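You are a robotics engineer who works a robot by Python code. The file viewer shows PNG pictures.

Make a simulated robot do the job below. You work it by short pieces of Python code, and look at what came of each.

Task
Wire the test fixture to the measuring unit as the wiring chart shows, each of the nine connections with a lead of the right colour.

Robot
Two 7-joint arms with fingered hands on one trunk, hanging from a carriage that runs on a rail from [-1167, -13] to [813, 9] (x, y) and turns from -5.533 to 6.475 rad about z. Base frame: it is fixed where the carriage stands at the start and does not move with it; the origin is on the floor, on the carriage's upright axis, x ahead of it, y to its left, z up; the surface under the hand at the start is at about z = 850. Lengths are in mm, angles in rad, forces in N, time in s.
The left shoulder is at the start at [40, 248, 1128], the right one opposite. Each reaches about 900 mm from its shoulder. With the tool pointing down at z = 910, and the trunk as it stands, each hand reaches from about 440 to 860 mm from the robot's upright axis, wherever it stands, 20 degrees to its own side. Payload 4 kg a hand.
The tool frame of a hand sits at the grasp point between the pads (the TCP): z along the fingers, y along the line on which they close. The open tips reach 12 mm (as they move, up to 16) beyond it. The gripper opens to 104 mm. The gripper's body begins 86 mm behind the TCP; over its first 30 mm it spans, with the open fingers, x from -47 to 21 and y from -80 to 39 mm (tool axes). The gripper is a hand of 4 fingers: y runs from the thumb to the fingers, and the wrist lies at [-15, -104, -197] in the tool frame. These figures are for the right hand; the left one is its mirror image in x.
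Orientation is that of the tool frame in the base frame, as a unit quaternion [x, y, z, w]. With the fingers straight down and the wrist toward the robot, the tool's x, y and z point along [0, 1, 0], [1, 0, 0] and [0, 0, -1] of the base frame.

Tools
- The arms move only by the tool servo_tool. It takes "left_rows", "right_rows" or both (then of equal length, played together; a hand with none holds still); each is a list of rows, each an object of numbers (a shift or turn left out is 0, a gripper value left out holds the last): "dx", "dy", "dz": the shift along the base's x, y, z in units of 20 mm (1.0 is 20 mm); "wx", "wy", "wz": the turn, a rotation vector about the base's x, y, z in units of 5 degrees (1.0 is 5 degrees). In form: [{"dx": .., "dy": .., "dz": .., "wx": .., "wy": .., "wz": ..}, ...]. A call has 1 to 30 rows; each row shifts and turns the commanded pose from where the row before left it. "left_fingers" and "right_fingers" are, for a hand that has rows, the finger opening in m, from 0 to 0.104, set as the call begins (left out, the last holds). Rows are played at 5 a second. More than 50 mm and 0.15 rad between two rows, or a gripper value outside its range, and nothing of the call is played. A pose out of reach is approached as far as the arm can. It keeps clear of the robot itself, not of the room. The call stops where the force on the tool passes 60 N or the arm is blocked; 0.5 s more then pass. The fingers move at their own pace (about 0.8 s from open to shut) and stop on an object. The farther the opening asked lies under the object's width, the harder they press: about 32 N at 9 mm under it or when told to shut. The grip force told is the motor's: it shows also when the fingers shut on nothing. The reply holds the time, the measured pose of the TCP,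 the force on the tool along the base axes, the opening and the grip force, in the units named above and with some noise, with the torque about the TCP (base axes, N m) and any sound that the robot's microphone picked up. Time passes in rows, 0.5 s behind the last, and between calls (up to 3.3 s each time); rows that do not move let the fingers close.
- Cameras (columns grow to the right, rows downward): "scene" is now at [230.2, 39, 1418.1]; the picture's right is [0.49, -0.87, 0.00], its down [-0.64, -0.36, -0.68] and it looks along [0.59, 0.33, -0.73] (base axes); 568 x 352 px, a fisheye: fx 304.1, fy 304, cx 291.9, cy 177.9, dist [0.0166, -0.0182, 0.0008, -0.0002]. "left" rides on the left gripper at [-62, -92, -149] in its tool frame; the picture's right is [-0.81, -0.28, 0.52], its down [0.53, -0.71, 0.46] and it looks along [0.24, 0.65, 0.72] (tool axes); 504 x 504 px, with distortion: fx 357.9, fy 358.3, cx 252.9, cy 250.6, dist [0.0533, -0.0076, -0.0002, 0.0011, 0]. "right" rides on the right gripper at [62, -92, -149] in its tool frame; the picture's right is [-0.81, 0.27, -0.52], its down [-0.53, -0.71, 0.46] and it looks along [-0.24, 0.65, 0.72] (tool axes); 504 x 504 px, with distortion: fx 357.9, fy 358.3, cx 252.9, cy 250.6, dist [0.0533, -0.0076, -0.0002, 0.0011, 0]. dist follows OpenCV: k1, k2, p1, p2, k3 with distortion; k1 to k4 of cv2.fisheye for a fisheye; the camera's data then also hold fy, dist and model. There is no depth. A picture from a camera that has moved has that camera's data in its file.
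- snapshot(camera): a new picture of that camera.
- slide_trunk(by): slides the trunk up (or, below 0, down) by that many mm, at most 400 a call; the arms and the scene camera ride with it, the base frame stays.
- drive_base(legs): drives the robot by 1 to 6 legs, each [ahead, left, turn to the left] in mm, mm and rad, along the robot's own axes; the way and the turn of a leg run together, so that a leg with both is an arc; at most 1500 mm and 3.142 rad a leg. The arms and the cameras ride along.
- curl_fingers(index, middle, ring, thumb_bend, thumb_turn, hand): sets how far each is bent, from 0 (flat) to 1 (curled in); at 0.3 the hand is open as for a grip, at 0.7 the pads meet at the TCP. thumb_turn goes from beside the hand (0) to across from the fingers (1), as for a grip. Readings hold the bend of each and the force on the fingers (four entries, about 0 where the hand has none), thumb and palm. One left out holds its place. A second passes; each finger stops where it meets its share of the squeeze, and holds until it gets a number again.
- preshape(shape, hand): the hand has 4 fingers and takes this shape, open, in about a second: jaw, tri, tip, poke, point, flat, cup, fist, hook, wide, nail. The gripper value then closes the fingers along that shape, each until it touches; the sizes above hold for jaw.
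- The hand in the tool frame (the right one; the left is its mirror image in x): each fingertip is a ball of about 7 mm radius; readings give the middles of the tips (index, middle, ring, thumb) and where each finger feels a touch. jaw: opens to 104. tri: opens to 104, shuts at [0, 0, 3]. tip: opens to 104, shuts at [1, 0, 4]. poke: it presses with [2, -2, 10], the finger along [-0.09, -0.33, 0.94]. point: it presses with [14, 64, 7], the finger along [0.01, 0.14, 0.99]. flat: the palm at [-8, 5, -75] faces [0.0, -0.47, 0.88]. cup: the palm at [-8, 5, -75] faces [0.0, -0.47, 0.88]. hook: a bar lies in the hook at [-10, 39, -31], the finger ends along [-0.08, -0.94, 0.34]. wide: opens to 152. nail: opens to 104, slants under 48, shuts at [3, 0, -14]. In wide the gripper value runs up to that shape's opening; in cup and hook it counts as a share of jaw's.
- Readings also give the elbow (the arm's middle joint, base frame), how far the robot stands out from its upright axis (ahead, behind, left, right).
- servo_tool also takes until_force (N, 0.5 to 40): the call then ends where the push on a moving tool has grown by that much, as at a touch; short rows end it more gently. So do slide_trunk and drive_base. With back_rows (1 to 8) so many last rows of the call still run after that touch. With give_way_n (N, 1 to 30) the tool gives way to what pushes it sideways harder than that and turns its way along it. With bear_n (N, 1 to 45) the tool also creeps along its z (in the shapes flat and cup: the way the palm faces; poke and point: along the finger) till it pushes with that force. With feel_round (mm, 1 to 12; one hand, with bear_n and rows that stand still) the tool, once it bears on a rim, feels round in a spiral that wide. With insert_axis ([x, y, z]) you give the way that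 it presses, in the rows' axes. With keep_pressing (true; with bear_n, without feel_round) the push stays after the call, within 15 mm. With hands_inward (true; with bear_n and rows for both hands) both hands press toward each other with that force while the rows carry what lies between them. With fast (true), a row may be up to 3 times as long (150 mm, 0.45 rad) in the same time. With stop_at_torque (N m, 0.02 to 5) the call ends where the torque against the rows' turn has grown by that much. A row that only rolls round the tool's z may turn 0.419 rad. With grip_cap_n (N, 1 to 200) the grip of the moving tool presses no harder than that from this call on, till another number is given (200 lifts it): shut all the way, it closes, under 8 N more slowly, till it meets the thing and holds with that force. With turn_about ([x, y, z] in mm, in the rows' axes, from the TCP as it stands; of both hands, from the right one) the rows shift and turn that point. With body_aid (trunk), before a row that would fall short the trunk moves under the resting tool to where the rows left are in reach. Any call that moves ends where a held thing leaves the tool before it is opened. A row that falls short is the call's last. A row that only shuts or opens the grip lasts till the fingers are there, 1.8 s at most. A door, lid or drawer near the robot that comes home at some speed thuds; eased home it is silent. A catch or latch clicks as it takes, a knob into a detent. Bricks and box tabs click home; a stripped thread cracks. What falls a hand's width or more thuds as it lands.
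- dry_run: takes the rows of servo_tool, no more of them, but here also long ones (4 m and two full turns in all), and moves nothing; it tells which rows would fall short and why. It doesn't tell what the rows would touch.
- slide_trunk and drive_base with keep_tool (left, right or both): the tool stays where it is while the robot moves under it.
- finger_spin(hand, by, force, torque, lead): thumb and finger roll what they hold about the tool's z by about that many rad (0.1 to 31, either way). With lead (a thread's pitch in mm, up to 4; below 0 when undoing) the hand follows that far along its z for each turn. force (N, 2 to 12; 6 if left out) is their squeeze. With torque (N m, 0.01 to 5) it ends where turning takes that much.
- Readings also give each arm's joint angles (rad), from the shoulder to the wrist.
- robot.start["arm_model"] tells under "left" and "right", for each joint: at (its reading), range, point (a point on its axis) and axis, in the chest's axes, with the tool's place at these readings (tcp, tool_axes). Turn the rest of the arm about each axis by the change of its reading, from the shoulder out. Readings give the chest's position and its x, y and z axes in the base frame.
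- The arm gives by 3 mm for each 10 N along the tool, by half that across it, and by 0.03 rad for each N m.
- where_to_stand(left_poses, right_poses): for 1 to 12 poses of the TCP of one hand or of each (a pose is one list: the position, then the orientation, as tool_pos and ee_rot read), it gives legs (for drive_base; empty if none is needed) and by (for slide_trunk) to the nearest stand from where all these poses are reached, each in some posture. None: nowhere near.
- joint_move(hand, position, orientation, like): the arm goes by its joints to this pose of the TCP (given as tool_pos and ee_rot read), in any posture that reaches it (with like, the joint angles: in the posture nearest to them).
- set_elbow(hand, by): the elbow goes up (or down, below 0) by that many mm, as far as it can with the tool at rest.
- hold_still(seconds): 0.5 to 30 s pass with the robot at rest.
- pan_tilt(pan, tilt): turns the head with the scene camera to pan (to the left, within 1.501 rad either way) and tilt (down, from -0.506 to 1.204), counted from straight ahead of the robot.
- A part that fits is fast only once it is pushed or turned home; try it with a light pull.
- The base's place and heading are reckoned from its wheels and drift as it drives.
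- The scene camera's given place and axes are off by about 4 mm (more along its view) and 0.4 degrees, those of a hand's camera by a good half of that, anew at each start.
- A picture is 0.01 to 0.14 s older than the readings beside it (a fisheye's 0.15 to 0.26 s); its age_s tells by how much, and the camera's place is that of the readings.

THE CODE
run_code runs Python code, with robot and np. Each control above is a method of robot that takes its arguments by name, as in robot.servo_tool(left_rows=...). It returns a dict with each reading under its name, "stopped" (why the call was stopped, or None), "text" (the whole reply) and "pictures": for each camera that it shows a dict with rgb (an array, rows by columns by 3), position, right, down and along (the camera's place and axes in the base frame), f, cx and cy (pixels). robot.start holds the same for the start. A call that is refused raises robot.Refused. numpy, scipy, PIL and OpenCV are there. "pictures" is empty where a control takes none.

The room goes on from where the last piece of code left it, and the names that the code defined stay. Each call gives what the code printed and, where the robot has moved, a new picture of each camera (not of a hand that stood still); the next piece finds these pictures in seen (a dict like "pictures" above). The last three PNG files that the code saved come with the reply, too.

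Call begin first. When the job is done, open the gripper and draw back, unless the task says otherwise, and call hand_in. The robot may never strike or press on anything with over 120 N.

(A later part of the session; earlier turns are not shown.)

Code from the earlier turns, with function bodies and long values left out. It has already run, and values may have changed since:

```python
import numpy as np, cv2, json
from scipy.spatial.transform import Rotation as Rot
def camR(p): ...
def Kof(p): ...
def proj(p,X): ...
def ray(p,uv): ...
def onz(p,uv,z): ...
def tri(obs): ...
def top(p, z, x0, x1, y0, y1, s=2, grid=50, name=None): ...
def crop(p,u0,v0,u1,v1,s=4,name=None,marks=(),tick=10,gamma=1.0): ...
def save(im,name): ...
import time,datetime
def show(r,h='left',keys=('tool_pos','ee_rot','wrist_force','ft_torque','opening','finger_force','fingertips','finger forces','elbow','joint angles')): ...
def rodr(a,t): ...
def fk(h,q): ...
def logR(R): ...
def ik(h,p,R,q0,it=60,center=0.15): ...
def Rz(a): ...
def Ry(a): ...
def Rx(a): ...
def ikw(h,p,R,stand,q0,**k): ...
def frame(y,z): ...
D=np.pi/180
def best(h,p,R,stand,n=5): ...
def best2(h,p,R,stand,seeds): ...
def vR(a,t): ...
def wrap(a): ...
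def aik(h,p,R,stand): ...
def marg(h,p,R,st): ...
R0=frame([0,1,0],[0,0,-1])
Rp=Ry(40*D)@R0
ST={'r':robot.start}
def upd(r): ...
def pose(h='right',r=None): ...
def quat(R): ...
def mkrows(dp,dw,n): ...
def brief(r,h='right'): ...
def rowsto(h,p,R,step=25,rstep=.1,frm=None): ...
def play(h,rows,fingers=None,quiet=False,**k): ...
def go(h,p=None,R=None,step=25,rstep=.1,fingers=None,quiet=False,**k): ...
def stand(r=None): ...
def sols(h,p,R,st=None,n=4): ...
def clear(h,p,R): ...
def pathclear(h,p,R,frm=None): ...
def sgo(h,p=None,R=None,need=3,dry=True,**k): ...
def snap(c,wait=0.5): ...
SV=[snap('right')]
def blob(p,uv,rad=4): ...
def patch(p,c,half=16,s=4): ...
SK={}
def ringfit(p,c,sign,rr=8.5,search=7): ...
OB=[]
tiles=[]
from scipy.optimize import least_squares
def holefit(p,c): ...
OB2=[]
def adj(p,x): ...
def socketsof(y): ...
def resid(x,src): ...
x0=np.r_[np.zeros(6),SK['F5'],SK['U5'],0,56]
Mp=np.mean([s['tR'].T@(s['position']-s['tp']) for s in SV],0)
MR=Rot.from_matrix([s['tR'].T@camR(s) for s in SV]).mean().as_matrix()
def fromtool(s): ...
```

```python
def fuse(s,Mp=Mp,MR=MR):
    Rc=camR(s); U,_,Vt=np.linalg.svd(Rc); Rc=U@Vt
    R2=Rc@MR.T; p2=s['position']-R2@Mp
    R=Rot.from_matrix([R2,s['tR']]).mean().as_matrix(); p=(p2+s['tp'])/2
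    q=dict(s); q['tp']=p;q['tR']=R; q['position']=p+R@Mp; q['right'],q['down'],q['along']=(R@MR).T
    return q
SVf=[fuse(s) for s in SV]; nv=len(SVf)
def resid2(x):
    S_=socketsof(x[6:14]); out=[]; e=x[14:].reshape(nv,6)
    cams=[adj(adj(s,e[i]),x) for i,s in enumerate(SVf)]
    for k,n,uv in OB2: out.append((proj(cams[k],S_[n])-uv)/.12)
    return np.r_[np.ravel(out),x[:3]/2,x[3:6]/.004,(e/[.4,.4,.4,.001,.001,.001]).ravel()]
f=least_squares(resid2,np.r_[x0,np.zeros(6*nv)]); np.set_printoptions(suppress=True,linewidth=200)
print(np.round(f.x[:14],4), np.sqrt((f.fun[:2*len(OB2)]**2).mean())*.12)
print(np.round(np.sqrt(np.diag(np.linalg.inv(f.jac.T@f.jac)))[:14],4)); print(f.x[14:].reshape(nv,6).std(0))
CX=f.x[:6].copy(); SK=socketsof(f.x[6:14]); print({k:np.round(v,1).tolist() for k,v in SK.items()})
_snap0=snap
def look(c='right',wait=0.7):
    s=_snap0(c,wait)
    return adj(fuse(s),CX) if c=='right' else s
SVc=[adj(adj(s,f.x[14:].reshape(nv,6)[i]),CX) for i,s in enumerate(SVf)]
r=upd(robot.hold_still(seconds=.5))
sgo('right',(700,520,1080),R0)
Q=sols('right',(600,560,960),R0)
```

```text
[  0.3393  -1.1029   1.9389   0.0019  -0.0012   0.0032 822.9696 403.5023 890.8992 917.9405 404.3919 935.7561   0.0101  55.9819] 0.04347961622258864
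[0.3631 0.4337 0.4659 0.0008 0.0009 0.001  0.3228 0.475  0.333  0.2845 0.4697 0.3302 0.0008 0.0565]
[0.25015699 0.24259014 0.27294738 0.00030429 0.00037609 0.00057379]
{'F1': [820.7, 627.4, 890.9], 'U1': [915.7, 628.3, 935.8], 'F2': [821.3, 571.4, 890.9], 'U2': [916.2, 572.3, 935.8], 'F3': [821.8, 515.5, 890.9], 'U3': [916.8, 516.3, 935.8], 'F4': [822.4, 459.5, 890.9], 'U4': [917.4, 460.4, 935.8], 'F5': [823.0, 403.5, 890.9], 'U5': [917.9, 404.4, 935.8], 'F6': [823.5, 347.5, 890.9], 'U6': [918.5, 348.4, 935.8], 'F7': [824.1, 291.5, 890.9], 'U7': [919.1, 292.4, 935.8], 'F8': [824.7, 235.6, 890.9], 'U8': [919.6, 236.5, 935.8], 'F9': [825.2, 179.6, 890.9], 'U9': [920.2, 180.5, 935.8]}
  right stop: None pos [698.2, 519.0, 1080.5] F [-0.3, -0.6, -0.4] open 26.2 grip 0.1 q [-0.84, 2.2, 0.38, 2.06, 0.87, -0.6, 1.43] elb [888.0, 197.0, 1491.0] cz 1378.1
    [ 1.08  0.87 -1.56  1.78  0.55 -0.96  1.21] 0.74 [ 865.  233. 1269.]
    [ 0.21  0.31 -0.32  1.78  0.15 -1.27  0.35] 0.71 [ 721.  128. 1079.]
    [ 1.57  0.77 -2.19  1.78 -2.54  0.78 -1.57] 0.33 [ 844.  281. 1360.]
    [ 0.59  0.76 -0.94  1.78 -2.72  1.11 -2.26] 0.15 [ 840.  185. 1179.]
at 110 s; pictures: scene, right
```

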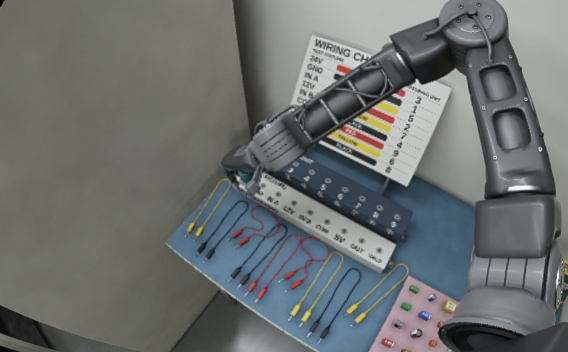

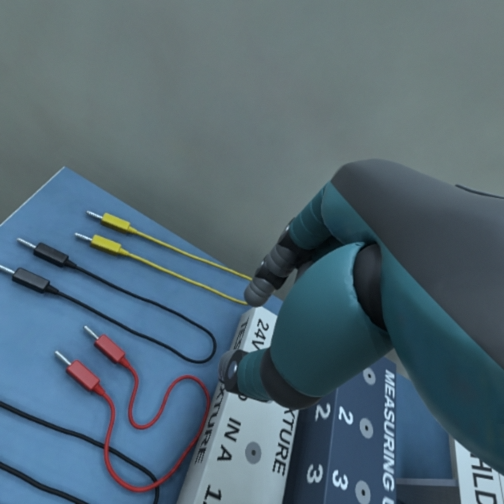

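```python
r=upd(robot.joint_move(hand='right',position=[660,520,1040],orientation=quat(R0),like=[0.45,0.9,-0.7,1.95,0.5,-1.1,0.6])); brief(r)
PV=[]
for p,R in [((690,560,910),R0),((590,585,915),Rp),((660,535,905),Rp),((690,540,930),Rx(-25*D)@Ry(-20*D)@R0)]:
    r=sgo('right',p,R); PV.append(look())
save(np.vstack([np.hstack([s['rgb'] for s in PV[:2]]),np.hstack([s['rgb'] for s in PV[2:]])]),'a.png')
save(np.hstack([top(s,856,520,720,490,710,2.5) for s in PV]),'b.png')
```

```text
right stop: None pos [660.3, 520.5, 1039.6] F [0.2, -0.3, -0.4] open 26.2 grip 0.2 q [0.39, 0.92, -0.59, 2.04, 0.57, -1.25, 0.74] elb [878.0, 133.0, 1193.0] cz 1378.3
  right stop: None pos [690.3, 559.4, 910.4] F [-0.4, -0.3, 0.8] open 26.2 grip 0.0 q [0.37, 0.8, -0.69, 1.66, 0.48, -0.93, 0.63] elb [850.0, 138.0, 1160.0] cz 1376.5
  right stop: None pos [588.5, 584.6, 914.0] F [0.4, 0.4, -0.1] open 26.2 grip 0.0 q [0.35, 0.65, -0.6, 1.4, 1.3, -0.6, 0.23] elb [815.0, 146.0, 1133.0] cz 1376.5
  right stop: None pos [661.6, 535.9, 904.7] F [-0.4, -0.5, 0.9] open 26.2 grip 0.2 q [0.19, 0.81, -0.51, 1.47, 1.53, -0.58, 0.04] elb [857.0, 99.0, 1155.0] cz 1378.4
  right stop: None pos [689.1, 539.8, 931.2] F [0.1, -0.1, 0.2] open 26.2 grip 0.2 q [0.73, 0.66, -0.98, 1.48, 0.58, -1.49, 0.45] elb [815.0, 227.0, 1188.0] cz 1378.4
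at 125 s; pictures: scene, right, a.png
```

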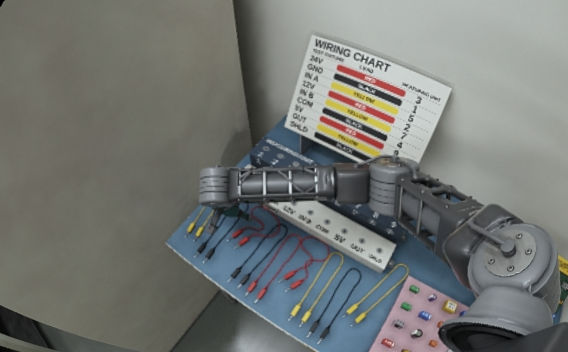

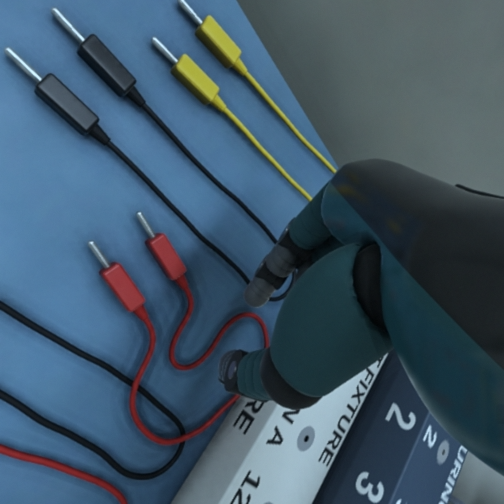

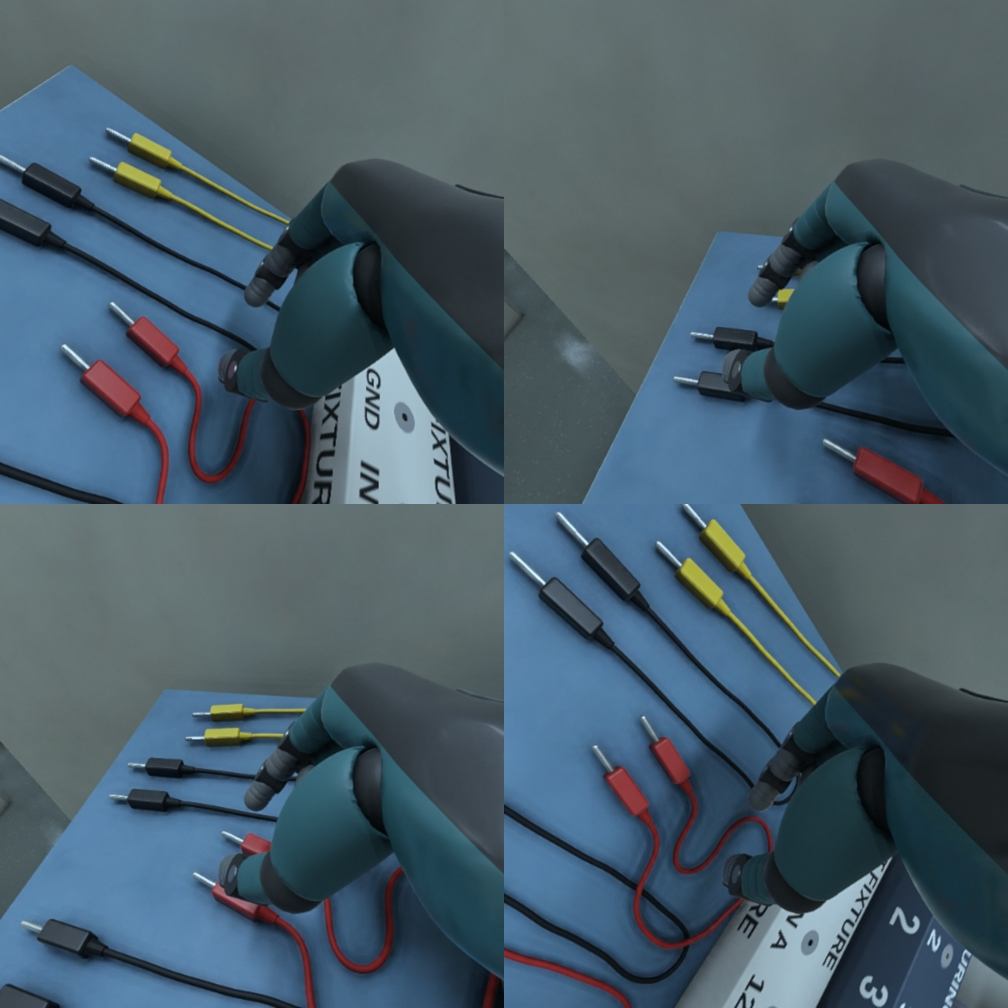

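```python
crop(PV[0],50,290,200,430,7,'a.png',gamma=.7)
crop(PV[3],70,200,200,330,7,'b.png',gamma=.7)
crop(PV[1],310,425,440,504,7,'c.png',gamma=.7)
```

```text
at 125 s; pictures: a.png, b.png, c.png
```

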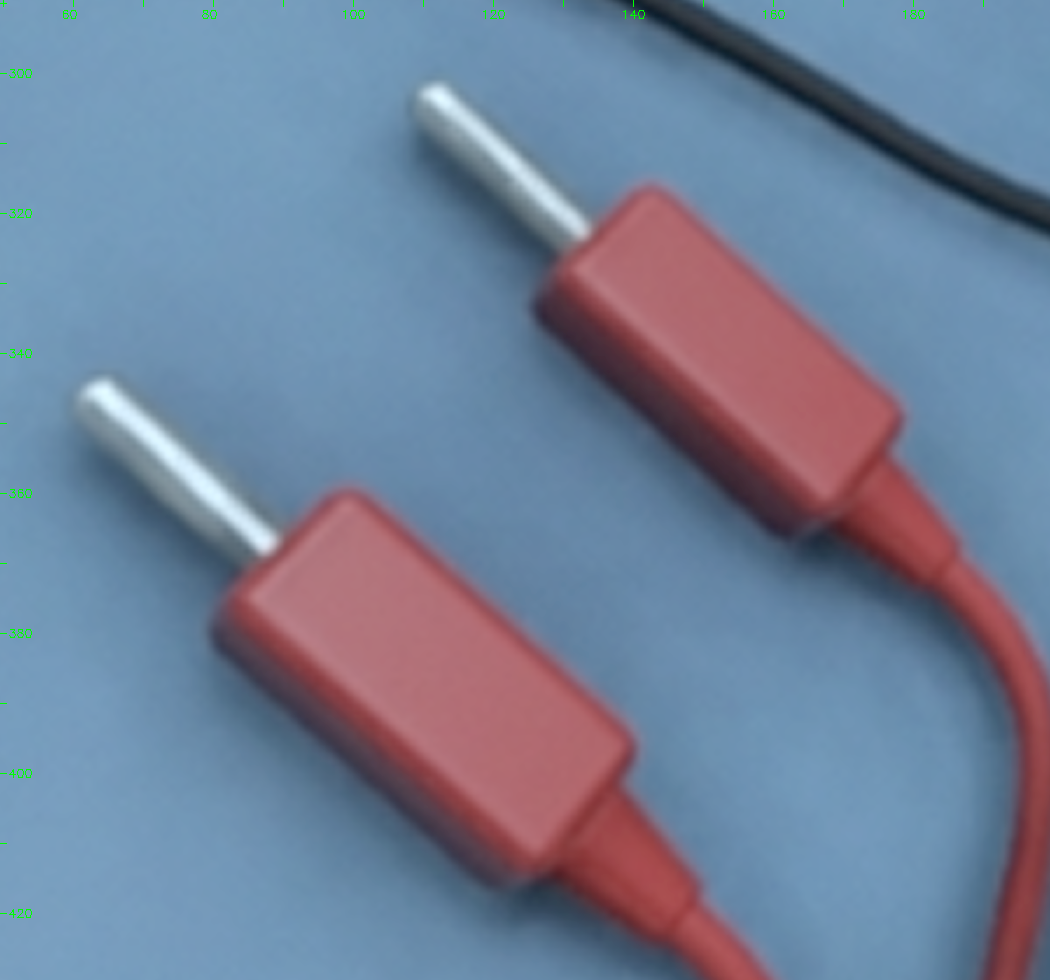

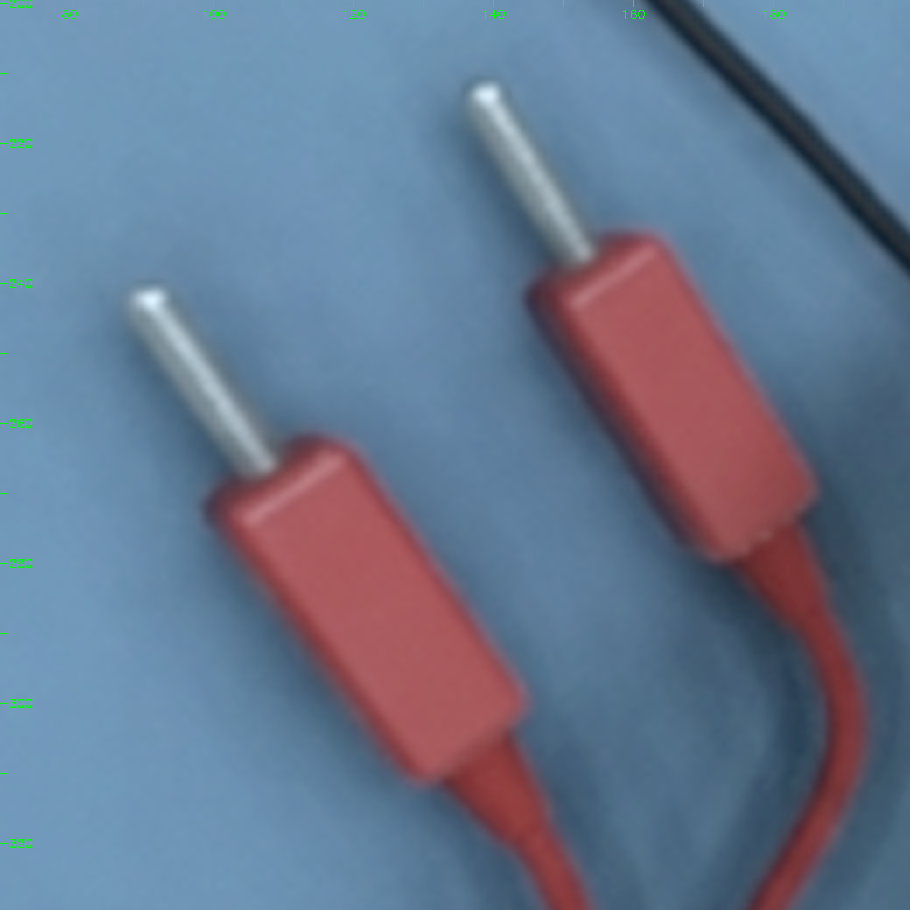

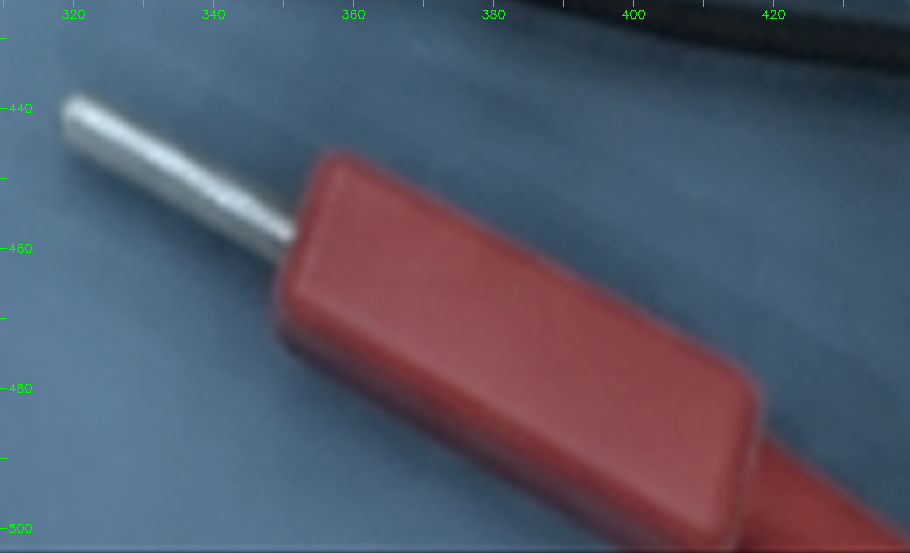

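```python
A=lambda x,y:(50+x/7-.5,290+y/7-.5); B=lambda x,y:(70+x/7-.5,200+y/7-.5); C=lambda x,y:(310+x/7-.5,425+y/7-.5)
pts={'tip':[(PV[0],A(424,96)),(PV[3],B(480,88)),(PV[1],C(64,110))],
'boot end':[(PV[0],A(945,570)),(PV[3],B(818,622))],
'top front far':[(PV[0],A(652,178)),(PV[3],B(665,238)),(PV[1],C(328,143))],
'top rear far':[(PV[0],A(908,415)),(PV[3],B(822,490)),(PV[1],C(766,386))],
'top front near':[(PV[0],A(558,272)),(PV[3],B(560,302)),(PV[1],C(277,298))],
'top rear near':[(PV[0],A(818,522)),(PV[3],B(720,567))],
'bot front near':[(PV[0],A(528,312)),(PV[3],B(524,295)),(PV[1],C(276,342))],
'tip2':[(PV[0],A(88,390)),(PV[3],B(142,294))],
'boot2':[(PV[0],A(682,915)),(PV[3],B(535,835))]}
for k,v in pts.items():
    X,e=tri(v); print(k,np.round(X,1),e)
print('table corner',tri([(PV[0],(70.5,64.5)),(PV[1],(213.5,232)),(PV[2],(163,185))]))
```

```text
tip [626.8 557.7 855.8] [[-0.9, -0.5], [-0.6, 0.5], [1.2, -0.7]]
boot end [682.9 542.7 858.2] [[0.6, -0.2], [-0.5, 0.0]]
top front far [645.5 557.8 863.1] [[-0.3, -0.6], [-0.8, 0.4], [1.1, -0.3]]
top rear far [673.9 551.5 860.1] [[-0.2, 0.0], [-0.7, 0.5], [0.5, -1.4]]
top front near [642.8 547.6 862. ] [[-0.7, -0.3], [-0.5, 0.4], [1.0, -0.7]]
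top rear near [670.9 540.3 860.6] [[0.0, -0.0], [-0.0, 0.0]]
bot front near [643.3 547.8 851.1] [[-0.8, -0.2], [-0.5, 0.5], [0.9, -1.1]]
tip2 [619.2 527.  854.7] [[-0.3, 0.1], [0.3, -0.0]]
boot2 [674.9 512.2 857.6] [[0.3, -0.1], [-0.2, 0.0]]
table corner (array([509.79061382, 706.13031361, 854.88988944]), [[-0.6, 0.3], [0.4, -0.2], [-0.1, -0.3]])
at 125 s; pictures: none, as the robot has not moved
```

```python
pf = r'''
from scipy.optimize import minimize
from scipy.ndimage import map_coordinates
DIM=dict(L=30.,W=12.,T=11.,pin=18.,rp=2.,rr=1.3)
def outline(cam,c,R,dim=None):
    "plug frame: R[:,0] toward the pin, R[:,1] width, R[:,2] thickness. gives points, normals, kind (0 body, 1 pin side, 2 pin tip)"
    d=dim or DIM; rr=d['rr']
    cs=np.array([[a*(d['L']/2-rr),b*(d['W']/2-rr),e*(d['T']/2-rr)] for a in(-1,1) for b in(-1,1) for e in (-1,1)])
    X=np.vstack([cs,[[d['L']/2,0,0],[d['L']/2+d['pin']-1,0,0],[-d['L']/2,0,0],[-d['L']/2-10,0,0]]])@R.T+c
    uv=proj(cam,X); dep=(X-cam['position'])@cam['along']; sc=cam['f']/dep
    h=cv2.convexHull(uv[:8].astype(np.float32),returnPoints=False).ravel(); cen=uv[:8].mean(0)
    P=[];N=[];K=[];Wt=[]
    for i in range(len(h)):
        a,b=uv[h[i]],uv[h[(i+1)%len(h)]]; l=np.linalg.norm(b-a)
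        if l<1e-6: continue
        n=np.array([b[1]-a[1],a[0]-b[0]])/l
        if n@(a-cen)<0: n=-n
        t=(np.arange(10)+.5)/10
        P.append(a+np.outer(t,b-a)+n*rr*sc[h[i]]); N.append(np.tile(n,(10,1))); K.append(np.zeros(10)); Wt.append(np.full(10,l/10/sc[h[i]]))
    a,b=uv[8],uv[9]; l=np.linalg.norm(b-a); e=(b-a)/l; n=np.array([e[1],-e[0]]); t=np.linspace(.3,1,10)
    for s in(-1,1):
        P.append(a+np.outer(t,b-a)+s*n*d['rp']*(sc[8]*(1-t)+sc[9]*t)[:,None]); N.append(np.tile(s*n,(10,1))); K.append(np.ones(10)); Wt.append(np.full(10,1.2))
    P.append(np.array([b+e*sc[9]*1.2+n*k*sc[9]*.8 for k in(-1,0,1)])); N.append(np.tile(e,(3,1))); K.append(np.full(3,2)); Wt.append(np.full(3,3.))
    return np.vstack(P),np.vstack(N),np.concatenate(K),np.concatenate(Wt)
def prep(cam,sig):
    key='_g%g'%sig
    if key not in cam:
        im=np.sqrt(cam['rgb'].astype(np.float32)*255)
        cam[key]=cv2.GaussianBlur(im,(0,0),sig)
    return cam[key]
def samp(im,P): return cv2.remap(im,P[None,:,0].astype(np.float32),P[None,:,1].astype(np.float32),cv2.INTER_LINEAR,borderMode=cv2.BORDER_REPLICATE)[0]
def escore(cam,c,R,sig=.7,dim=None,mask=None):
    P,N,K,W=outline(cam,c,R,dim); im=prep(cam,sig); dl=max(1.,sig*1.3)
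    g=np.linalg.norm(samp(im,P+N*dl)-samp(im,P-N*dl),axis=1)
    if mask is not None: W=W*(samp(mask,P)<.5)
    return (W*np.sqrt(g+2)).sum()/W.sum()
def flatR(yaw): return Rz(np.pi+yaw)
ZT=850.9
def fitflat(cams,x,y,yaw,z=None,rng_=5,dy=.2):
    z=z or ZT+DIM['T']/2
    if isinstance(cams,dict): cams=[cams]
    F=lambda v,sig:-sum(escore(c,np.array([v[0],v[1],z]),flatR(v[2]/20),sig) for c in cams)
    G=[(x+a,y+b,(yaw+e)*20) for a in np.arange(-rng_,rng_+.1,2.5) for b in np.arange(-rng_,rng_+.1,2.5) for e in np.linspace(-dy,dy,5)]
    sc=[F(v,2.) for v in G]; best=None
    for i in np.argsort(sc)[:3]:
        v=np.array(G[i])
        for sig in (1.5,.7):
            o=minimize(F,v,args=(sig,),method='Nelder-Mead',options=dict(initial_simplex=v+np.vstack([np.zeros(3),np.eye(3)*sig]),xatol=.03,fatol=1e-3)); v=o.x
        if best is None or o.fun<best.fun: best=o
    return np.array([best.x[0],best.x[1],z]),best.x[2]/20,-best.fun/len(cams)
def overlay(cam,c,R,half=55,s=6,extra=(),gamma=.6,cen=None):
    P,N,K,W=outline(cam,c,R); m=proj(cam,c+R[:,0]*8) if cen is None else cen; u0,v0=int(m[0]-half),int(m[1]-half)
    im=crop(cam,u0,v0,u0+2*half,v0+2*half,s,gamma=gamma,marks=extra)
    for p in P: cv2.circle(im,(int((p[0]-u0+.5)*s),int((p[1]-v0+.5)*s)),1,(0,255,0),-1)
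    return im
'''
open('pf.py','w').write(pf); exec(pf)
t=time.time()
cR,yR,sc=fitflat([PV[0],PV[3]],658,550,-.25); print(cR,yR,sc,time.time()-t)
def F(v):
    d=dict(DIM,L=v[4],W=v[5],T=v[6],pin=v[7])
    return -sum(escore(c,v[:3],flatR(v[3]/20),.7,d) for c in (PV[0],PV[1],PV[3]))
v=np.r_[cR,yR*20,30,12,11,18]
for i in range(3): v=minimize(F,v,method='Nelder-Mead',options=dict(initial_simplex=v+np.vstack([np.zeros(8),np.eye(8)*.7]))).x
print(np.round(v,2))
cK,yK,sc=fitflat([PV[2],PV[3]],570,575,0,rng_=7.5); print(cK,yK,sc)
save(np.hstack([overlay(PV[0],cR,flatR(yR)),overlay(PV[3],cK,flatR(yK)),overlay(PV[2],cK,flatR(yK))]),'a.png')
def campose(h,c,t,uv,roll):
    M=MR if h=='right' else None
    if h=='left':
        Mc=np.array([[-.8103,-.2753,.5173],[.5330,-.7132,.4553],[.2436,.6446,.7246]]).T; mp=np.array([-62,-92.,-149])
    else: Mc=MR; mp=Mp
    d=np.array([(uv[0]-253)/358,(uv[1]-251)/358,1]); d/=np.linalg.norm(d); w=np.array(t,float)-c; w/=np.linalg.norm(w)
    k=np.cross(d,w); Rc=rodr(w,roll)@rodr(k,np.arctan2(np.linalg.norm(k),d@w))
    R=Rot.from_matrix(Rc@Mc.T).as_matrix(); return np.array(c,float)-R@mp,R
for c in [(330,450,960),(350,400,1000),(300,520,960)]:
    for roll in np.arange(0,360,30)*D:
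        p,R=campose('left',np.array(c,float),(620,560,880),(345,170),roll)
        Q,m,E=aik('left',p,R,stand())
        if len(m) and m.max()>.25: print(c,round(roll/D),np.round(p),np.round(R[:,2],2),'%.2f'%m.max(),np.round(Q[m.argmax()],2),np.round(E[m.argmax()]),clear('left',p,R))
```

```text
[658.76656889 549.46587107 856.4       ] -0.24605289013961898 6.711393097903851 1.2110657691955566
[658.38 549.33 856.68  -4.88  29.96  11.37  11.59  17.55]
[563.10968299 573.14770971 856.4       ] 0.06433167837766687 6.966015375972205
(330, 450, 960) 0 [463. 580. 958.] [ 0.35  0.78 -0.52] 0.87 [ 0.87  0.47 -1.55  1.43 -1.81 -0.11  1.8 ] [  20.  289. 1185.] (np.float64(128.57255616915296), 'idx', 'table')
(330, 450, 960) 30 [481. 555. 989.] [ 0.4   0.9  -0.18] 0.89 [ 0.84  0.49 -1.56  1.54 -1.55 -0.19  0.98] [  15.  280. 1178.] (np.float64(128.66494220734347), 'idx', 'table')
(330, 450, 960) 60 [ 499.  516. 1001.] [0.51 0.84 0.16] 0.89 [ 0.78  0.48 -1.58  1.58 -1.75 -0.25  0.59] [  15.  267. 1163.] (np.float64(112.4261823718403), 'idx', 'table')
(330, 450, 960) 90 [511. 476. 991.] [0.66 0.63 0.41] 0.86 [ 0.78  0.46 -1.68  1.53 -1.98 -0.35  0.3 ] [  22.  266. 1159.] (np.float64(83.16019542110881), 'idx', 'table')
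(330, 450, 960) 120 [516. 443. 962.] [0.81 0.31 0.5 ] 0.78 [ 0.34  0.38 -1.14  1.42 -0.51  0.34 -2.1 ] [  43.  170. 1088.] (np.float64(50.16761288657703), 'idx', 'table')
(330, 450, 960) 150 [510. 428. 921.] [ 0.91 -0.03  0.41] 0.65 [ 0.21  0.25 -0.88  1.25  2.15 -0.58  0.77] [  77.  140. 1069.] (np.float64(31.075328468936675), 'idx', 'table')
(330, 450, 960) 180 [497. 434. 880.] [ 0.94 -0.29  0.16] 0.63 [ 0.32  0.24 -0.95  1.08  2.24 -0.63  0.21] [  82.  172. 1079.] (np.float64(37.86948578852858), 'idx', 'table')
(330, 450, 960) 210 [479. 459. 849.] [ 0.89 -0.41 -0.18] 0.68 [ 0.81  0.29 -1.82  0.93  0.36  0.55  2.25] [  77.  280. 1152.] (np.float64(51.38856779079562), 'idx', 'table')
(330, 450, 960) 240 [461. 497. 837.] [ 0.78 -0.35 -0.52] 0.62 [ 0.55  0.24 -1.1   0.87 -0.8   0.59  2.37] [  88.  233. 1111.] (np.float64(61.97903314423495), 'idx', 'table')
(330, 450, 960) 270 [448. 538. 847.] [ 0.63 -0.14 -0.77] 0.69 [ 0.67  0.3  -1.27  0.94 -0.64  0.45  1.89] [  72.  260. 1135.] (np.float64(74.49948486908531), 'idx', 'table')
(330, 450, 960) 300 [444. 570. 876.] [ 0.48  0.18 -0.86] 0.78 [ 0.85  0.38 -1.54  1.09 -0.13  0.26  1.13] [  50.  291. 1172.] (np.float64(93.4393161213178), 'idx', 'table')
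(330, 450, 960) 330 [449. 586. 917.] [ 0.38  0.52 -0.77] 0.83 [ 0.88  0.43 -1.54  1.27  0.21  0.13  0.29] [  32.  292. 1183.] (np.float64(114.45801423695235), 'idx', 'table')
(350, 400, 1000) 0 [453. 552. 972.] [ 0.16  0.76 -0.63] 0.85 [ 0.6   0.47 -1.2   1.66  0.14 -0.37 -0.3 ] [  18.  235. 1134.] (np.float64(146.6539533275656), 'idx', 'table')
(350, 400, 1000) 30 [ 478.  535. 1004.] [ 0.2   0.93 -0.32] 0.78 [ 0.43  0.39 -1.07  1.74  0.09 -0.39 -0.94] [  39.  197. 1102.] (np.float64(149.5614912573981), 'idx', 'table')
(350, 400, 1000) 60 [ 504.  503. 1019.] [0.34 0.94 0.02] 0.75 [ 0.36  0.37 -1.1   1.76 -0.08 -0.32 -1.36] [  43.  179. 1092.] (np.float64(137.1898706892281), 'idx', 'table')
(350, 400, 1000) 90 [ 524.  464. 1014.] [0.54 0.79 0.28] 0.77 [ 0.36  0.4  -1.2   1.74 -0.33 -0.23 -1.61] [  37.  175. 1092.] (np.float64(110.71575646770316), 'idx', 'table')
(350, 400, 1000) 120 [533. 430. 988.] [0.75 0.52 0.4 ] 0.84 [ 0.52  0.45 -1.45  1.67 -1.01 -0.22 -1.3 ] [  25.  209. 1114.] (np.float64(76.71533268923086), 'idx', 'table')
(350, 400, 1000) 150 [529. 408. 950.] [0.92 0.2  0.34] 0.86 [ 0.62  0.46 -1.62  1.57 -1.45 -0.23 -1.27] [  22.  232. 1130.] (np.float64(48.01931463147797), 'idx', 'table')
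(350, 400, 1000) 180 [512. 406. 910.] [ 0.99 -0.08  0.12] 0.87 [ 0.62  0.47 -1.6   1.47 -1.92 -0.15 -1.3 ] [  19.  231. 1131.] (np.float64(39.98700690616012), 'knuck', 'table')
(350, 400, 1000) 210 [488. 423. 878.] [ 0.95 -0.25 -0.19] 0.88 [ 0.65  0.48 -1.58  1.39  0.65  0.1   1.92] [  16.  239. 1138.] (np.float64(57.0158987245203), 'idx', 'table')
(350, 400, 1000) 240 [462. 455. 862.] [ 0.81 -0.26 -0.53] 0.89 [ 0.78  0.49 -1.67  1.36  0.91  0.07  1.25] [  14.  264. 1161.] (np.float64(74.71251549728906), 'idx', 'table')
(350, 400, 1000) 270 [442. 493. 868.] [ 0.6  -0.11 -0.79] 0.91 [ 0.78  0.51 -1.56  1.39  0.67 -0.05  0.96] [   8.  266. 1166.] (np.float64(92.34903808144207), 'idx', 'table')
(350, 400, 1000) 300 [433. 528. 894.] [ 0.39  0.16 -0.91] 0.92 [ 0.84  0.52 -1.56  1.46  0.16 -0.16  0.99] [   4.  277. 1181.] (np.float64(111.91111442265087), 'idx', 'table')
(350, 400, 1000) 330 [437. 549. 932.] [ 0.23  0.48 -0.85] 0.93 [ 0.88  0.53 -1.56  1.56 -0.07 -0.28  0.73] [   3.  285. 1191.] (np.float64(131.95827082363786), 'idx', 'table')
(300, 520, 960) 0 [464. 607. 971.] [ 0.55  0.73 -0.4 ] 0.82 [ 0.94  0.42 -1.53  1.2  -0.1   0.41 -0.1 ] [  37.  306. 1197.] (np.float64(136.87847027172677), 'idx', 'table')
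(300, 520, 960) 30 [474. 573. 997.] [ 0.63  0.77 -0.05] 0.88 [ 0.9   0.48 -1.54  1.35  0.07  0.39 -0.81] [  18.  292. 1190.] (np.float64(132.6741768797853), 'idx', 'table')
(300, 520, 960) 60 [ 481.  530. 1001.] [0.73 0.63 0.26] 0.90 [ 0.83  0.5  -1.56  1.39  0.12  0.45 -1.44] [  11.  278. 1177.] (np.float64(113.72106605049044), 'idx', 'table')
(300, 520, 960) 90 [482. 490. 984.] [0.81 0.34 0.47] 0.88 [ 0.77  0.48 -1.56  1.33  0.04  0.56 -1.96] [  16.  266. 1162.] (np.float64(87.29103493989727), 'idx', 'table')
(300, 520, 960) 120 [476. 463. 950.] [ 0.87 -0.01  0.5 ] 0.79 [ 0.52  0.38 -1.19  1.16 -0.57  0.76 -2.16] [  42.  219. 1113.] (np.float64(66.43481467985734), 'idx', 'table')
(300, 520, 960) 150 [467. 456. 908.] [ 0.87 -0.34  0.35] 0.62 [ 0.45  0.23 -0.93  0.91  2.24 -0.97  0.53] [  88.  210. 1097.] (np.float64(61.80828913020166), 'idx', 'table')
(300, 520, 960) 180 [455. 473. 869.] [ 0.83 -0.56  0.06] 0.29 [ 0.48 -0.09 -0.17  0.54  1.44 -1.27 -0.02] [ 172.  226. 1106.] (np.float64(67.12331969255624), 'idx', 'table')
(300, 520, 960) 300 [442. 617. 890.] [ 0.51  0.19 -0.84] 0.36 [ 0.66 -0.03 -0.41  0.61  1.58 -0.98 -1.84] [ 161.  273. 1141.] (np.float64(104.91695565549381), 'idx', 'table')
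(300, 520, 960) 330 [452. 623. 932.] [ 0.5   0.52 -0.69] 0.70 [ 0.87  0.3  -1.34  0.95 -0.52  0.56  0.68] [  72.  302. 1178.] (np.float64(125.71210926279448), 'idx', 'table')
at 125 s; pictures: a.png
```

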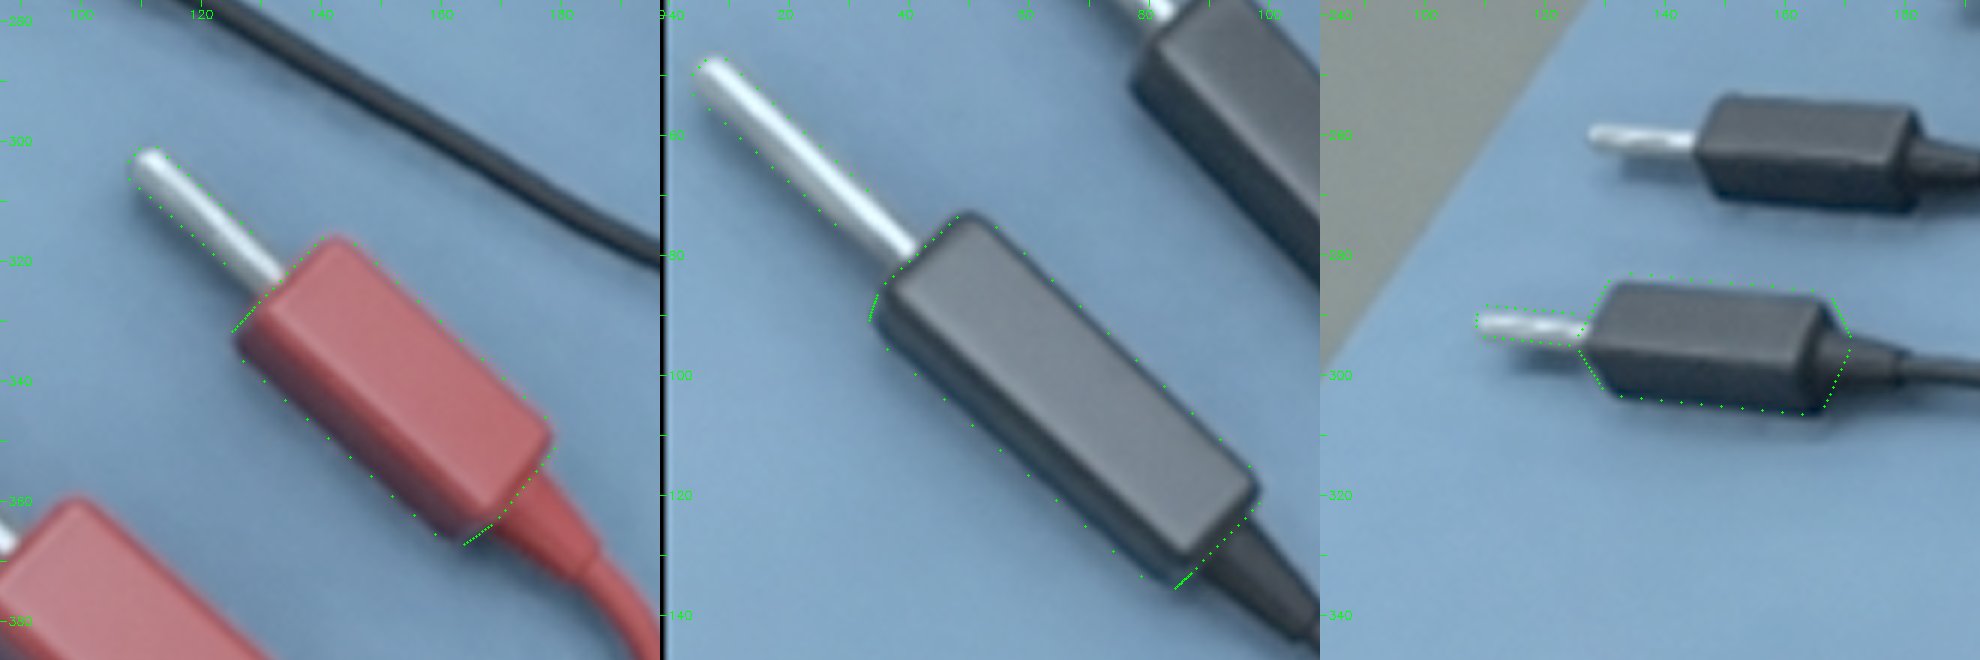

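```python
DIM.update(W=11.2,T=11.2,pin=17.8)
pL,RL=campose('left',np.array((320,430,975.)),(640,560,885),(345,170),-20*D)
print(pL,RL[:,2]); Q=sols('left',pL+[-100,-120,60],RL)
r=upd(robot.joint_move(hand='left',position=(pL+[-100,-120,60]).tolist(),orientation=quat(RL),like=[0.6,0.55,-1.3,2.0,0,-0.6,0.4])); brief(r,'left')
sgo('left',pL,RL)
def graspR(yaw,tilt=40): return Rz(yaw)@Ry(tilt*D)@R0
BALL=np.array([0.3,0,3.5])
Rg=graspR(yK); pg=np.array([cK[0],cK[1],ZT+7.2])-Rg@BALL
sgo('right',pg+[0,0,40],Rg,fingers=0.021)
a=look(); b=look('left',0)
c2,y2,sc=fitflat(a,cK[0],cK[1],yK,rng_=2.5,dy=.05); print(c2,y2,sc,a['tips'])
tips=[proj(a,a['tp']+a['tR']@np.array(a['tips'][i])) for i in (0,3)]
save(np.hstack([overlay(a,c2,flatR(y2),half=80,s=5,extra=tips),crop(b,240,60,400,220,5,gamma=.8)]),'a.png')
```

```text
[439.26572625 569.01759101 944.0355699 ] [ 0.34700125  0.61672946 -0.70656557]
    [-0.27  0.05 -0.11  2.07  1.05 -1.02 -1.71] 0.44 [ 118.   -4. 1058.]
    [ 0.42  0.97 -1.12  2.07  0.59 -0.12 -0.43] 0.44 [-115.  157. 1195.]
    [ 1.12  0.99 -1.91  2.07 -1.12 -0.29  1.54] 0.44 [-117.  238. 1281.]
    [-0.27  0.05 -0.11  2.07 -2.09  1.02  1.43] 0.44 [ 118.   -4. 1058.]
  left stop: None pos [339.2, 448.9, 1004.9] F [-0.6, -0.2, 0.5] open 20.9 grip 0.1 q [0.55, 1.0, -1.26, 2.08, 0.03, -0.1, 0.18] elb [-120.0, 174.0, 1210.0] cz 1378.7
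  left stop: None pos [441.8, 570.1, 942.1] F [0.2, 0.6, 0.5] open 20.9 grip 0.0 q [0.81, 0.52, -1.45, 1.45, 0.1, 0.02, 0.19] elb [5.0, 272.0, 1175.0] cz 1378.7
  right stop: None pos [566.7, 573.1, 901.0] F [0.4, -0.1, 0.8] open 19.2 grip 0.0 q [0.35, 0.61, -0.61, 1.38, 1.32, -0.62, 0.15] elb [805.0, 149.0, 1127.0] cz 1378.7
[562.65576183 577.96941873 856.5       ] 0.25699993924908937 4.106966852549867 [[0.2, 17.3, 3.8], [-9.1, -2.9, -47.5], [-24.9, -6.7, -55.5], [-0.1, -17.5, 3.3]]
at 134 s; pictures: scene, right, left, a.png
```

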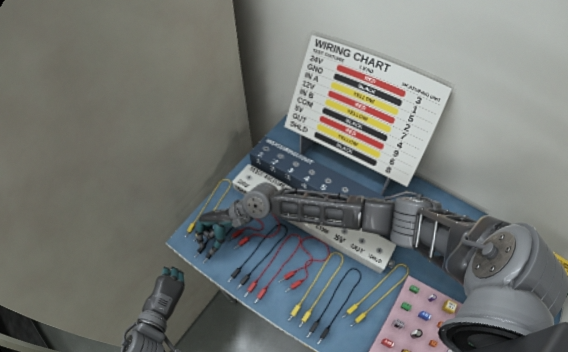

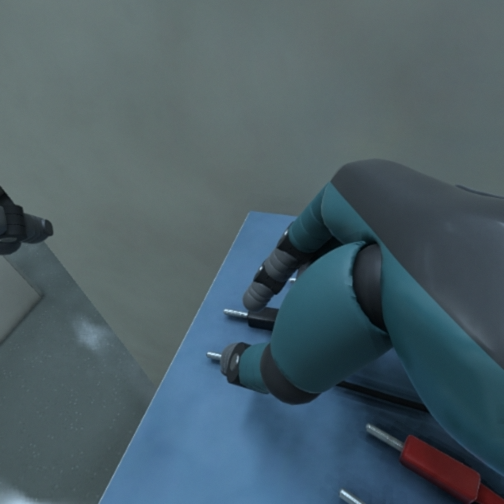

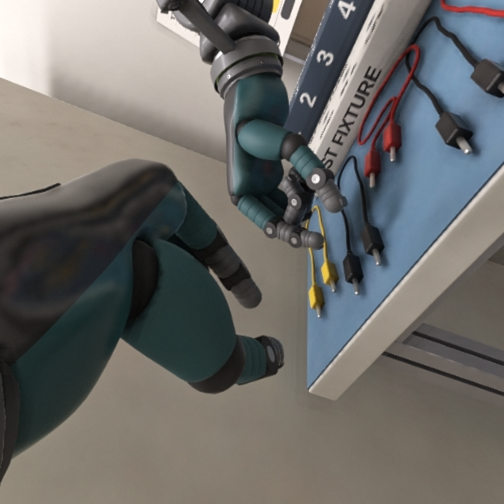

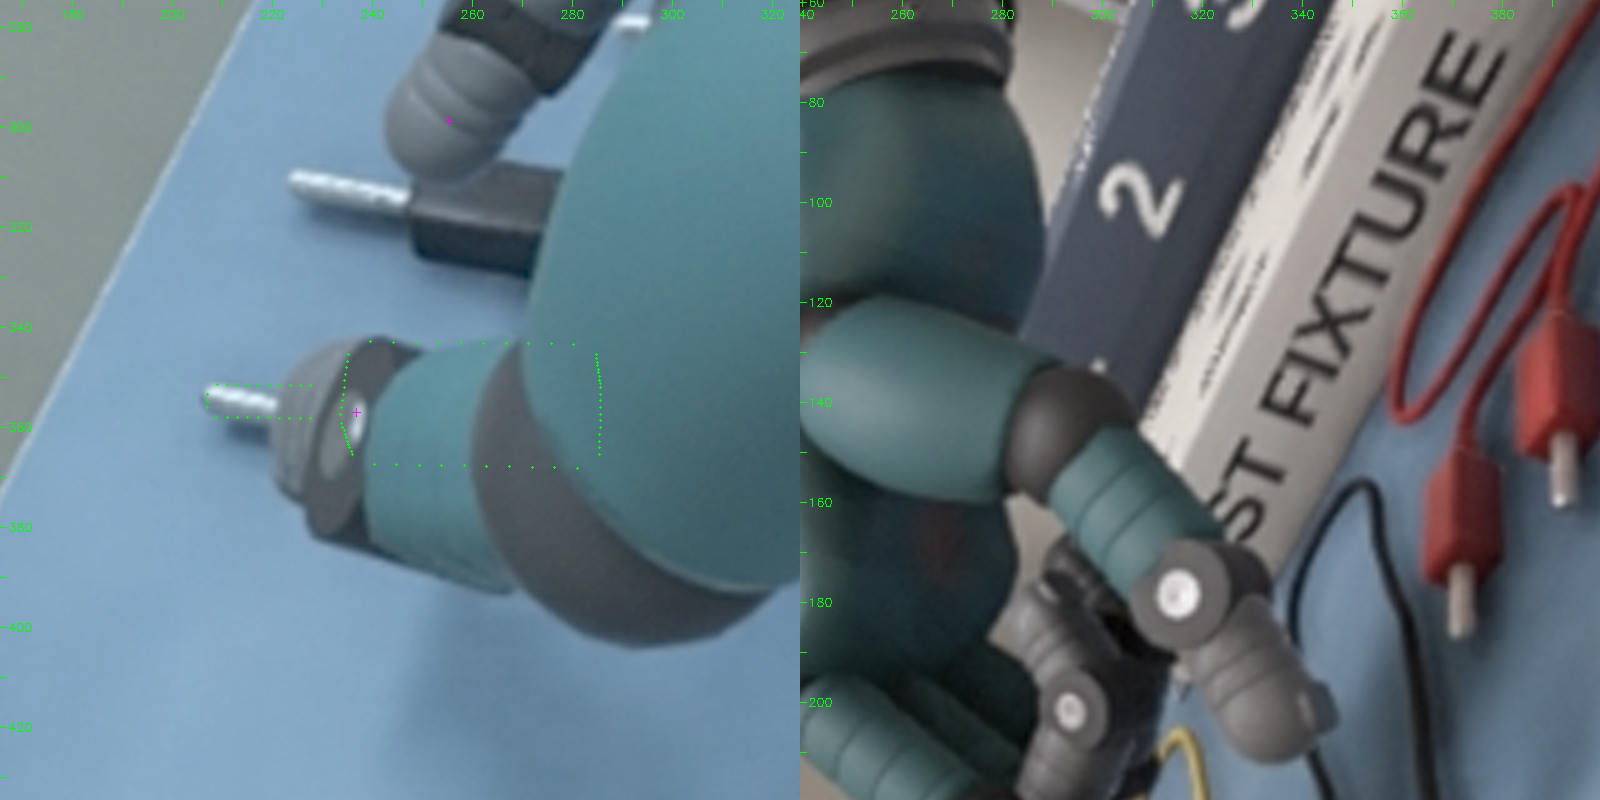

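```python
def rel(h,dp=(0,0,0),dw=(0,0,0),n=1,still=0,fingers=None,quiet=False,**k):
    return play(h,mkrows(np.array(dp,float),np.array(dw,float),n)+[{}]*still,fingers,quiet,**k)
def settle(p,R,tol=.5,n=3,quiet=True):
    for i in range(n):
        a=look(wait=.5); dp=np.array(p)-a['tp']; dw=Rot.from_matrix(R@a['tR'].T).as_rotvec()
        if not quiet: print('  err',np.round(dp,2),np.round(dw,4))
        if (np.linalg.norm(dp)<tol and np.linalg.norm(dw)<.005) or i==n-1: break
        rel('right',dp,dw,n=int(1+max(np.linalg.norm(dp)/15,np.linalg.norm(dw)/.08)),quiet=True)
    return a
sgo('right',pg+[0,0,14],Rg,need=-5)
a=settle(pg+[0,0,14],Rg,quiet=False)
r=rel('right',(0,0,-10),n=4,until_force=2)
a=look(); b=look('left',0)
print(a['tp'],pg,clear('right',a['tp'],a['tR']),ST['r']['right_finger forces'],ST['r']['right_mean force'])
save(np.hstack([overlay(a,cK,flatR(yK),half=80,s=5),crop(b,290,150,430,290,6,gamma=.8)[:800]]),'a.png')
```

```text
right stop: None pos [564.0, 575.0, 874.1] F [-0.4, 1.0, 0.5] open 19.2 grip 0.1 q [0.35, 0.56, -0.61, 1.29, 1.36, -0.59, 0.05] elb [794.0, 151.0, 1119.0] cz 1378.7
  err [ 1.99 -1.41  0.76] [-0.0031  0.003   0.0003]
  err [-0.87  0.17 -0.73] [-0.0034  0.0037  0.0008]
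  err [ 0.48 -0.4   0.29] [ 0.0021 -0.0052  0.0018]
  right stop: None pos [566.0, 572.9, 864.7] F [-0.4, 0.5, -0.1] open 19.2 grip 0.0 q [0.35, 0.55, -0.61, 1.26, 1.39, -0.59, 0.01] elb [790.0, 153.0, 1118.0] cz 1378.7
[565.91228036 573.23706537 864.09106001] [565.5841238  573.30711461 860.58831927] (np.float64(22.747073288080173), 'knuck', 'table') [0.0, 0.1, 0.1, 0.0, 0.0, 0.0] [-0.1, -0.01, 0.13]
at 140 s; pictures: scene, right, a.png
```

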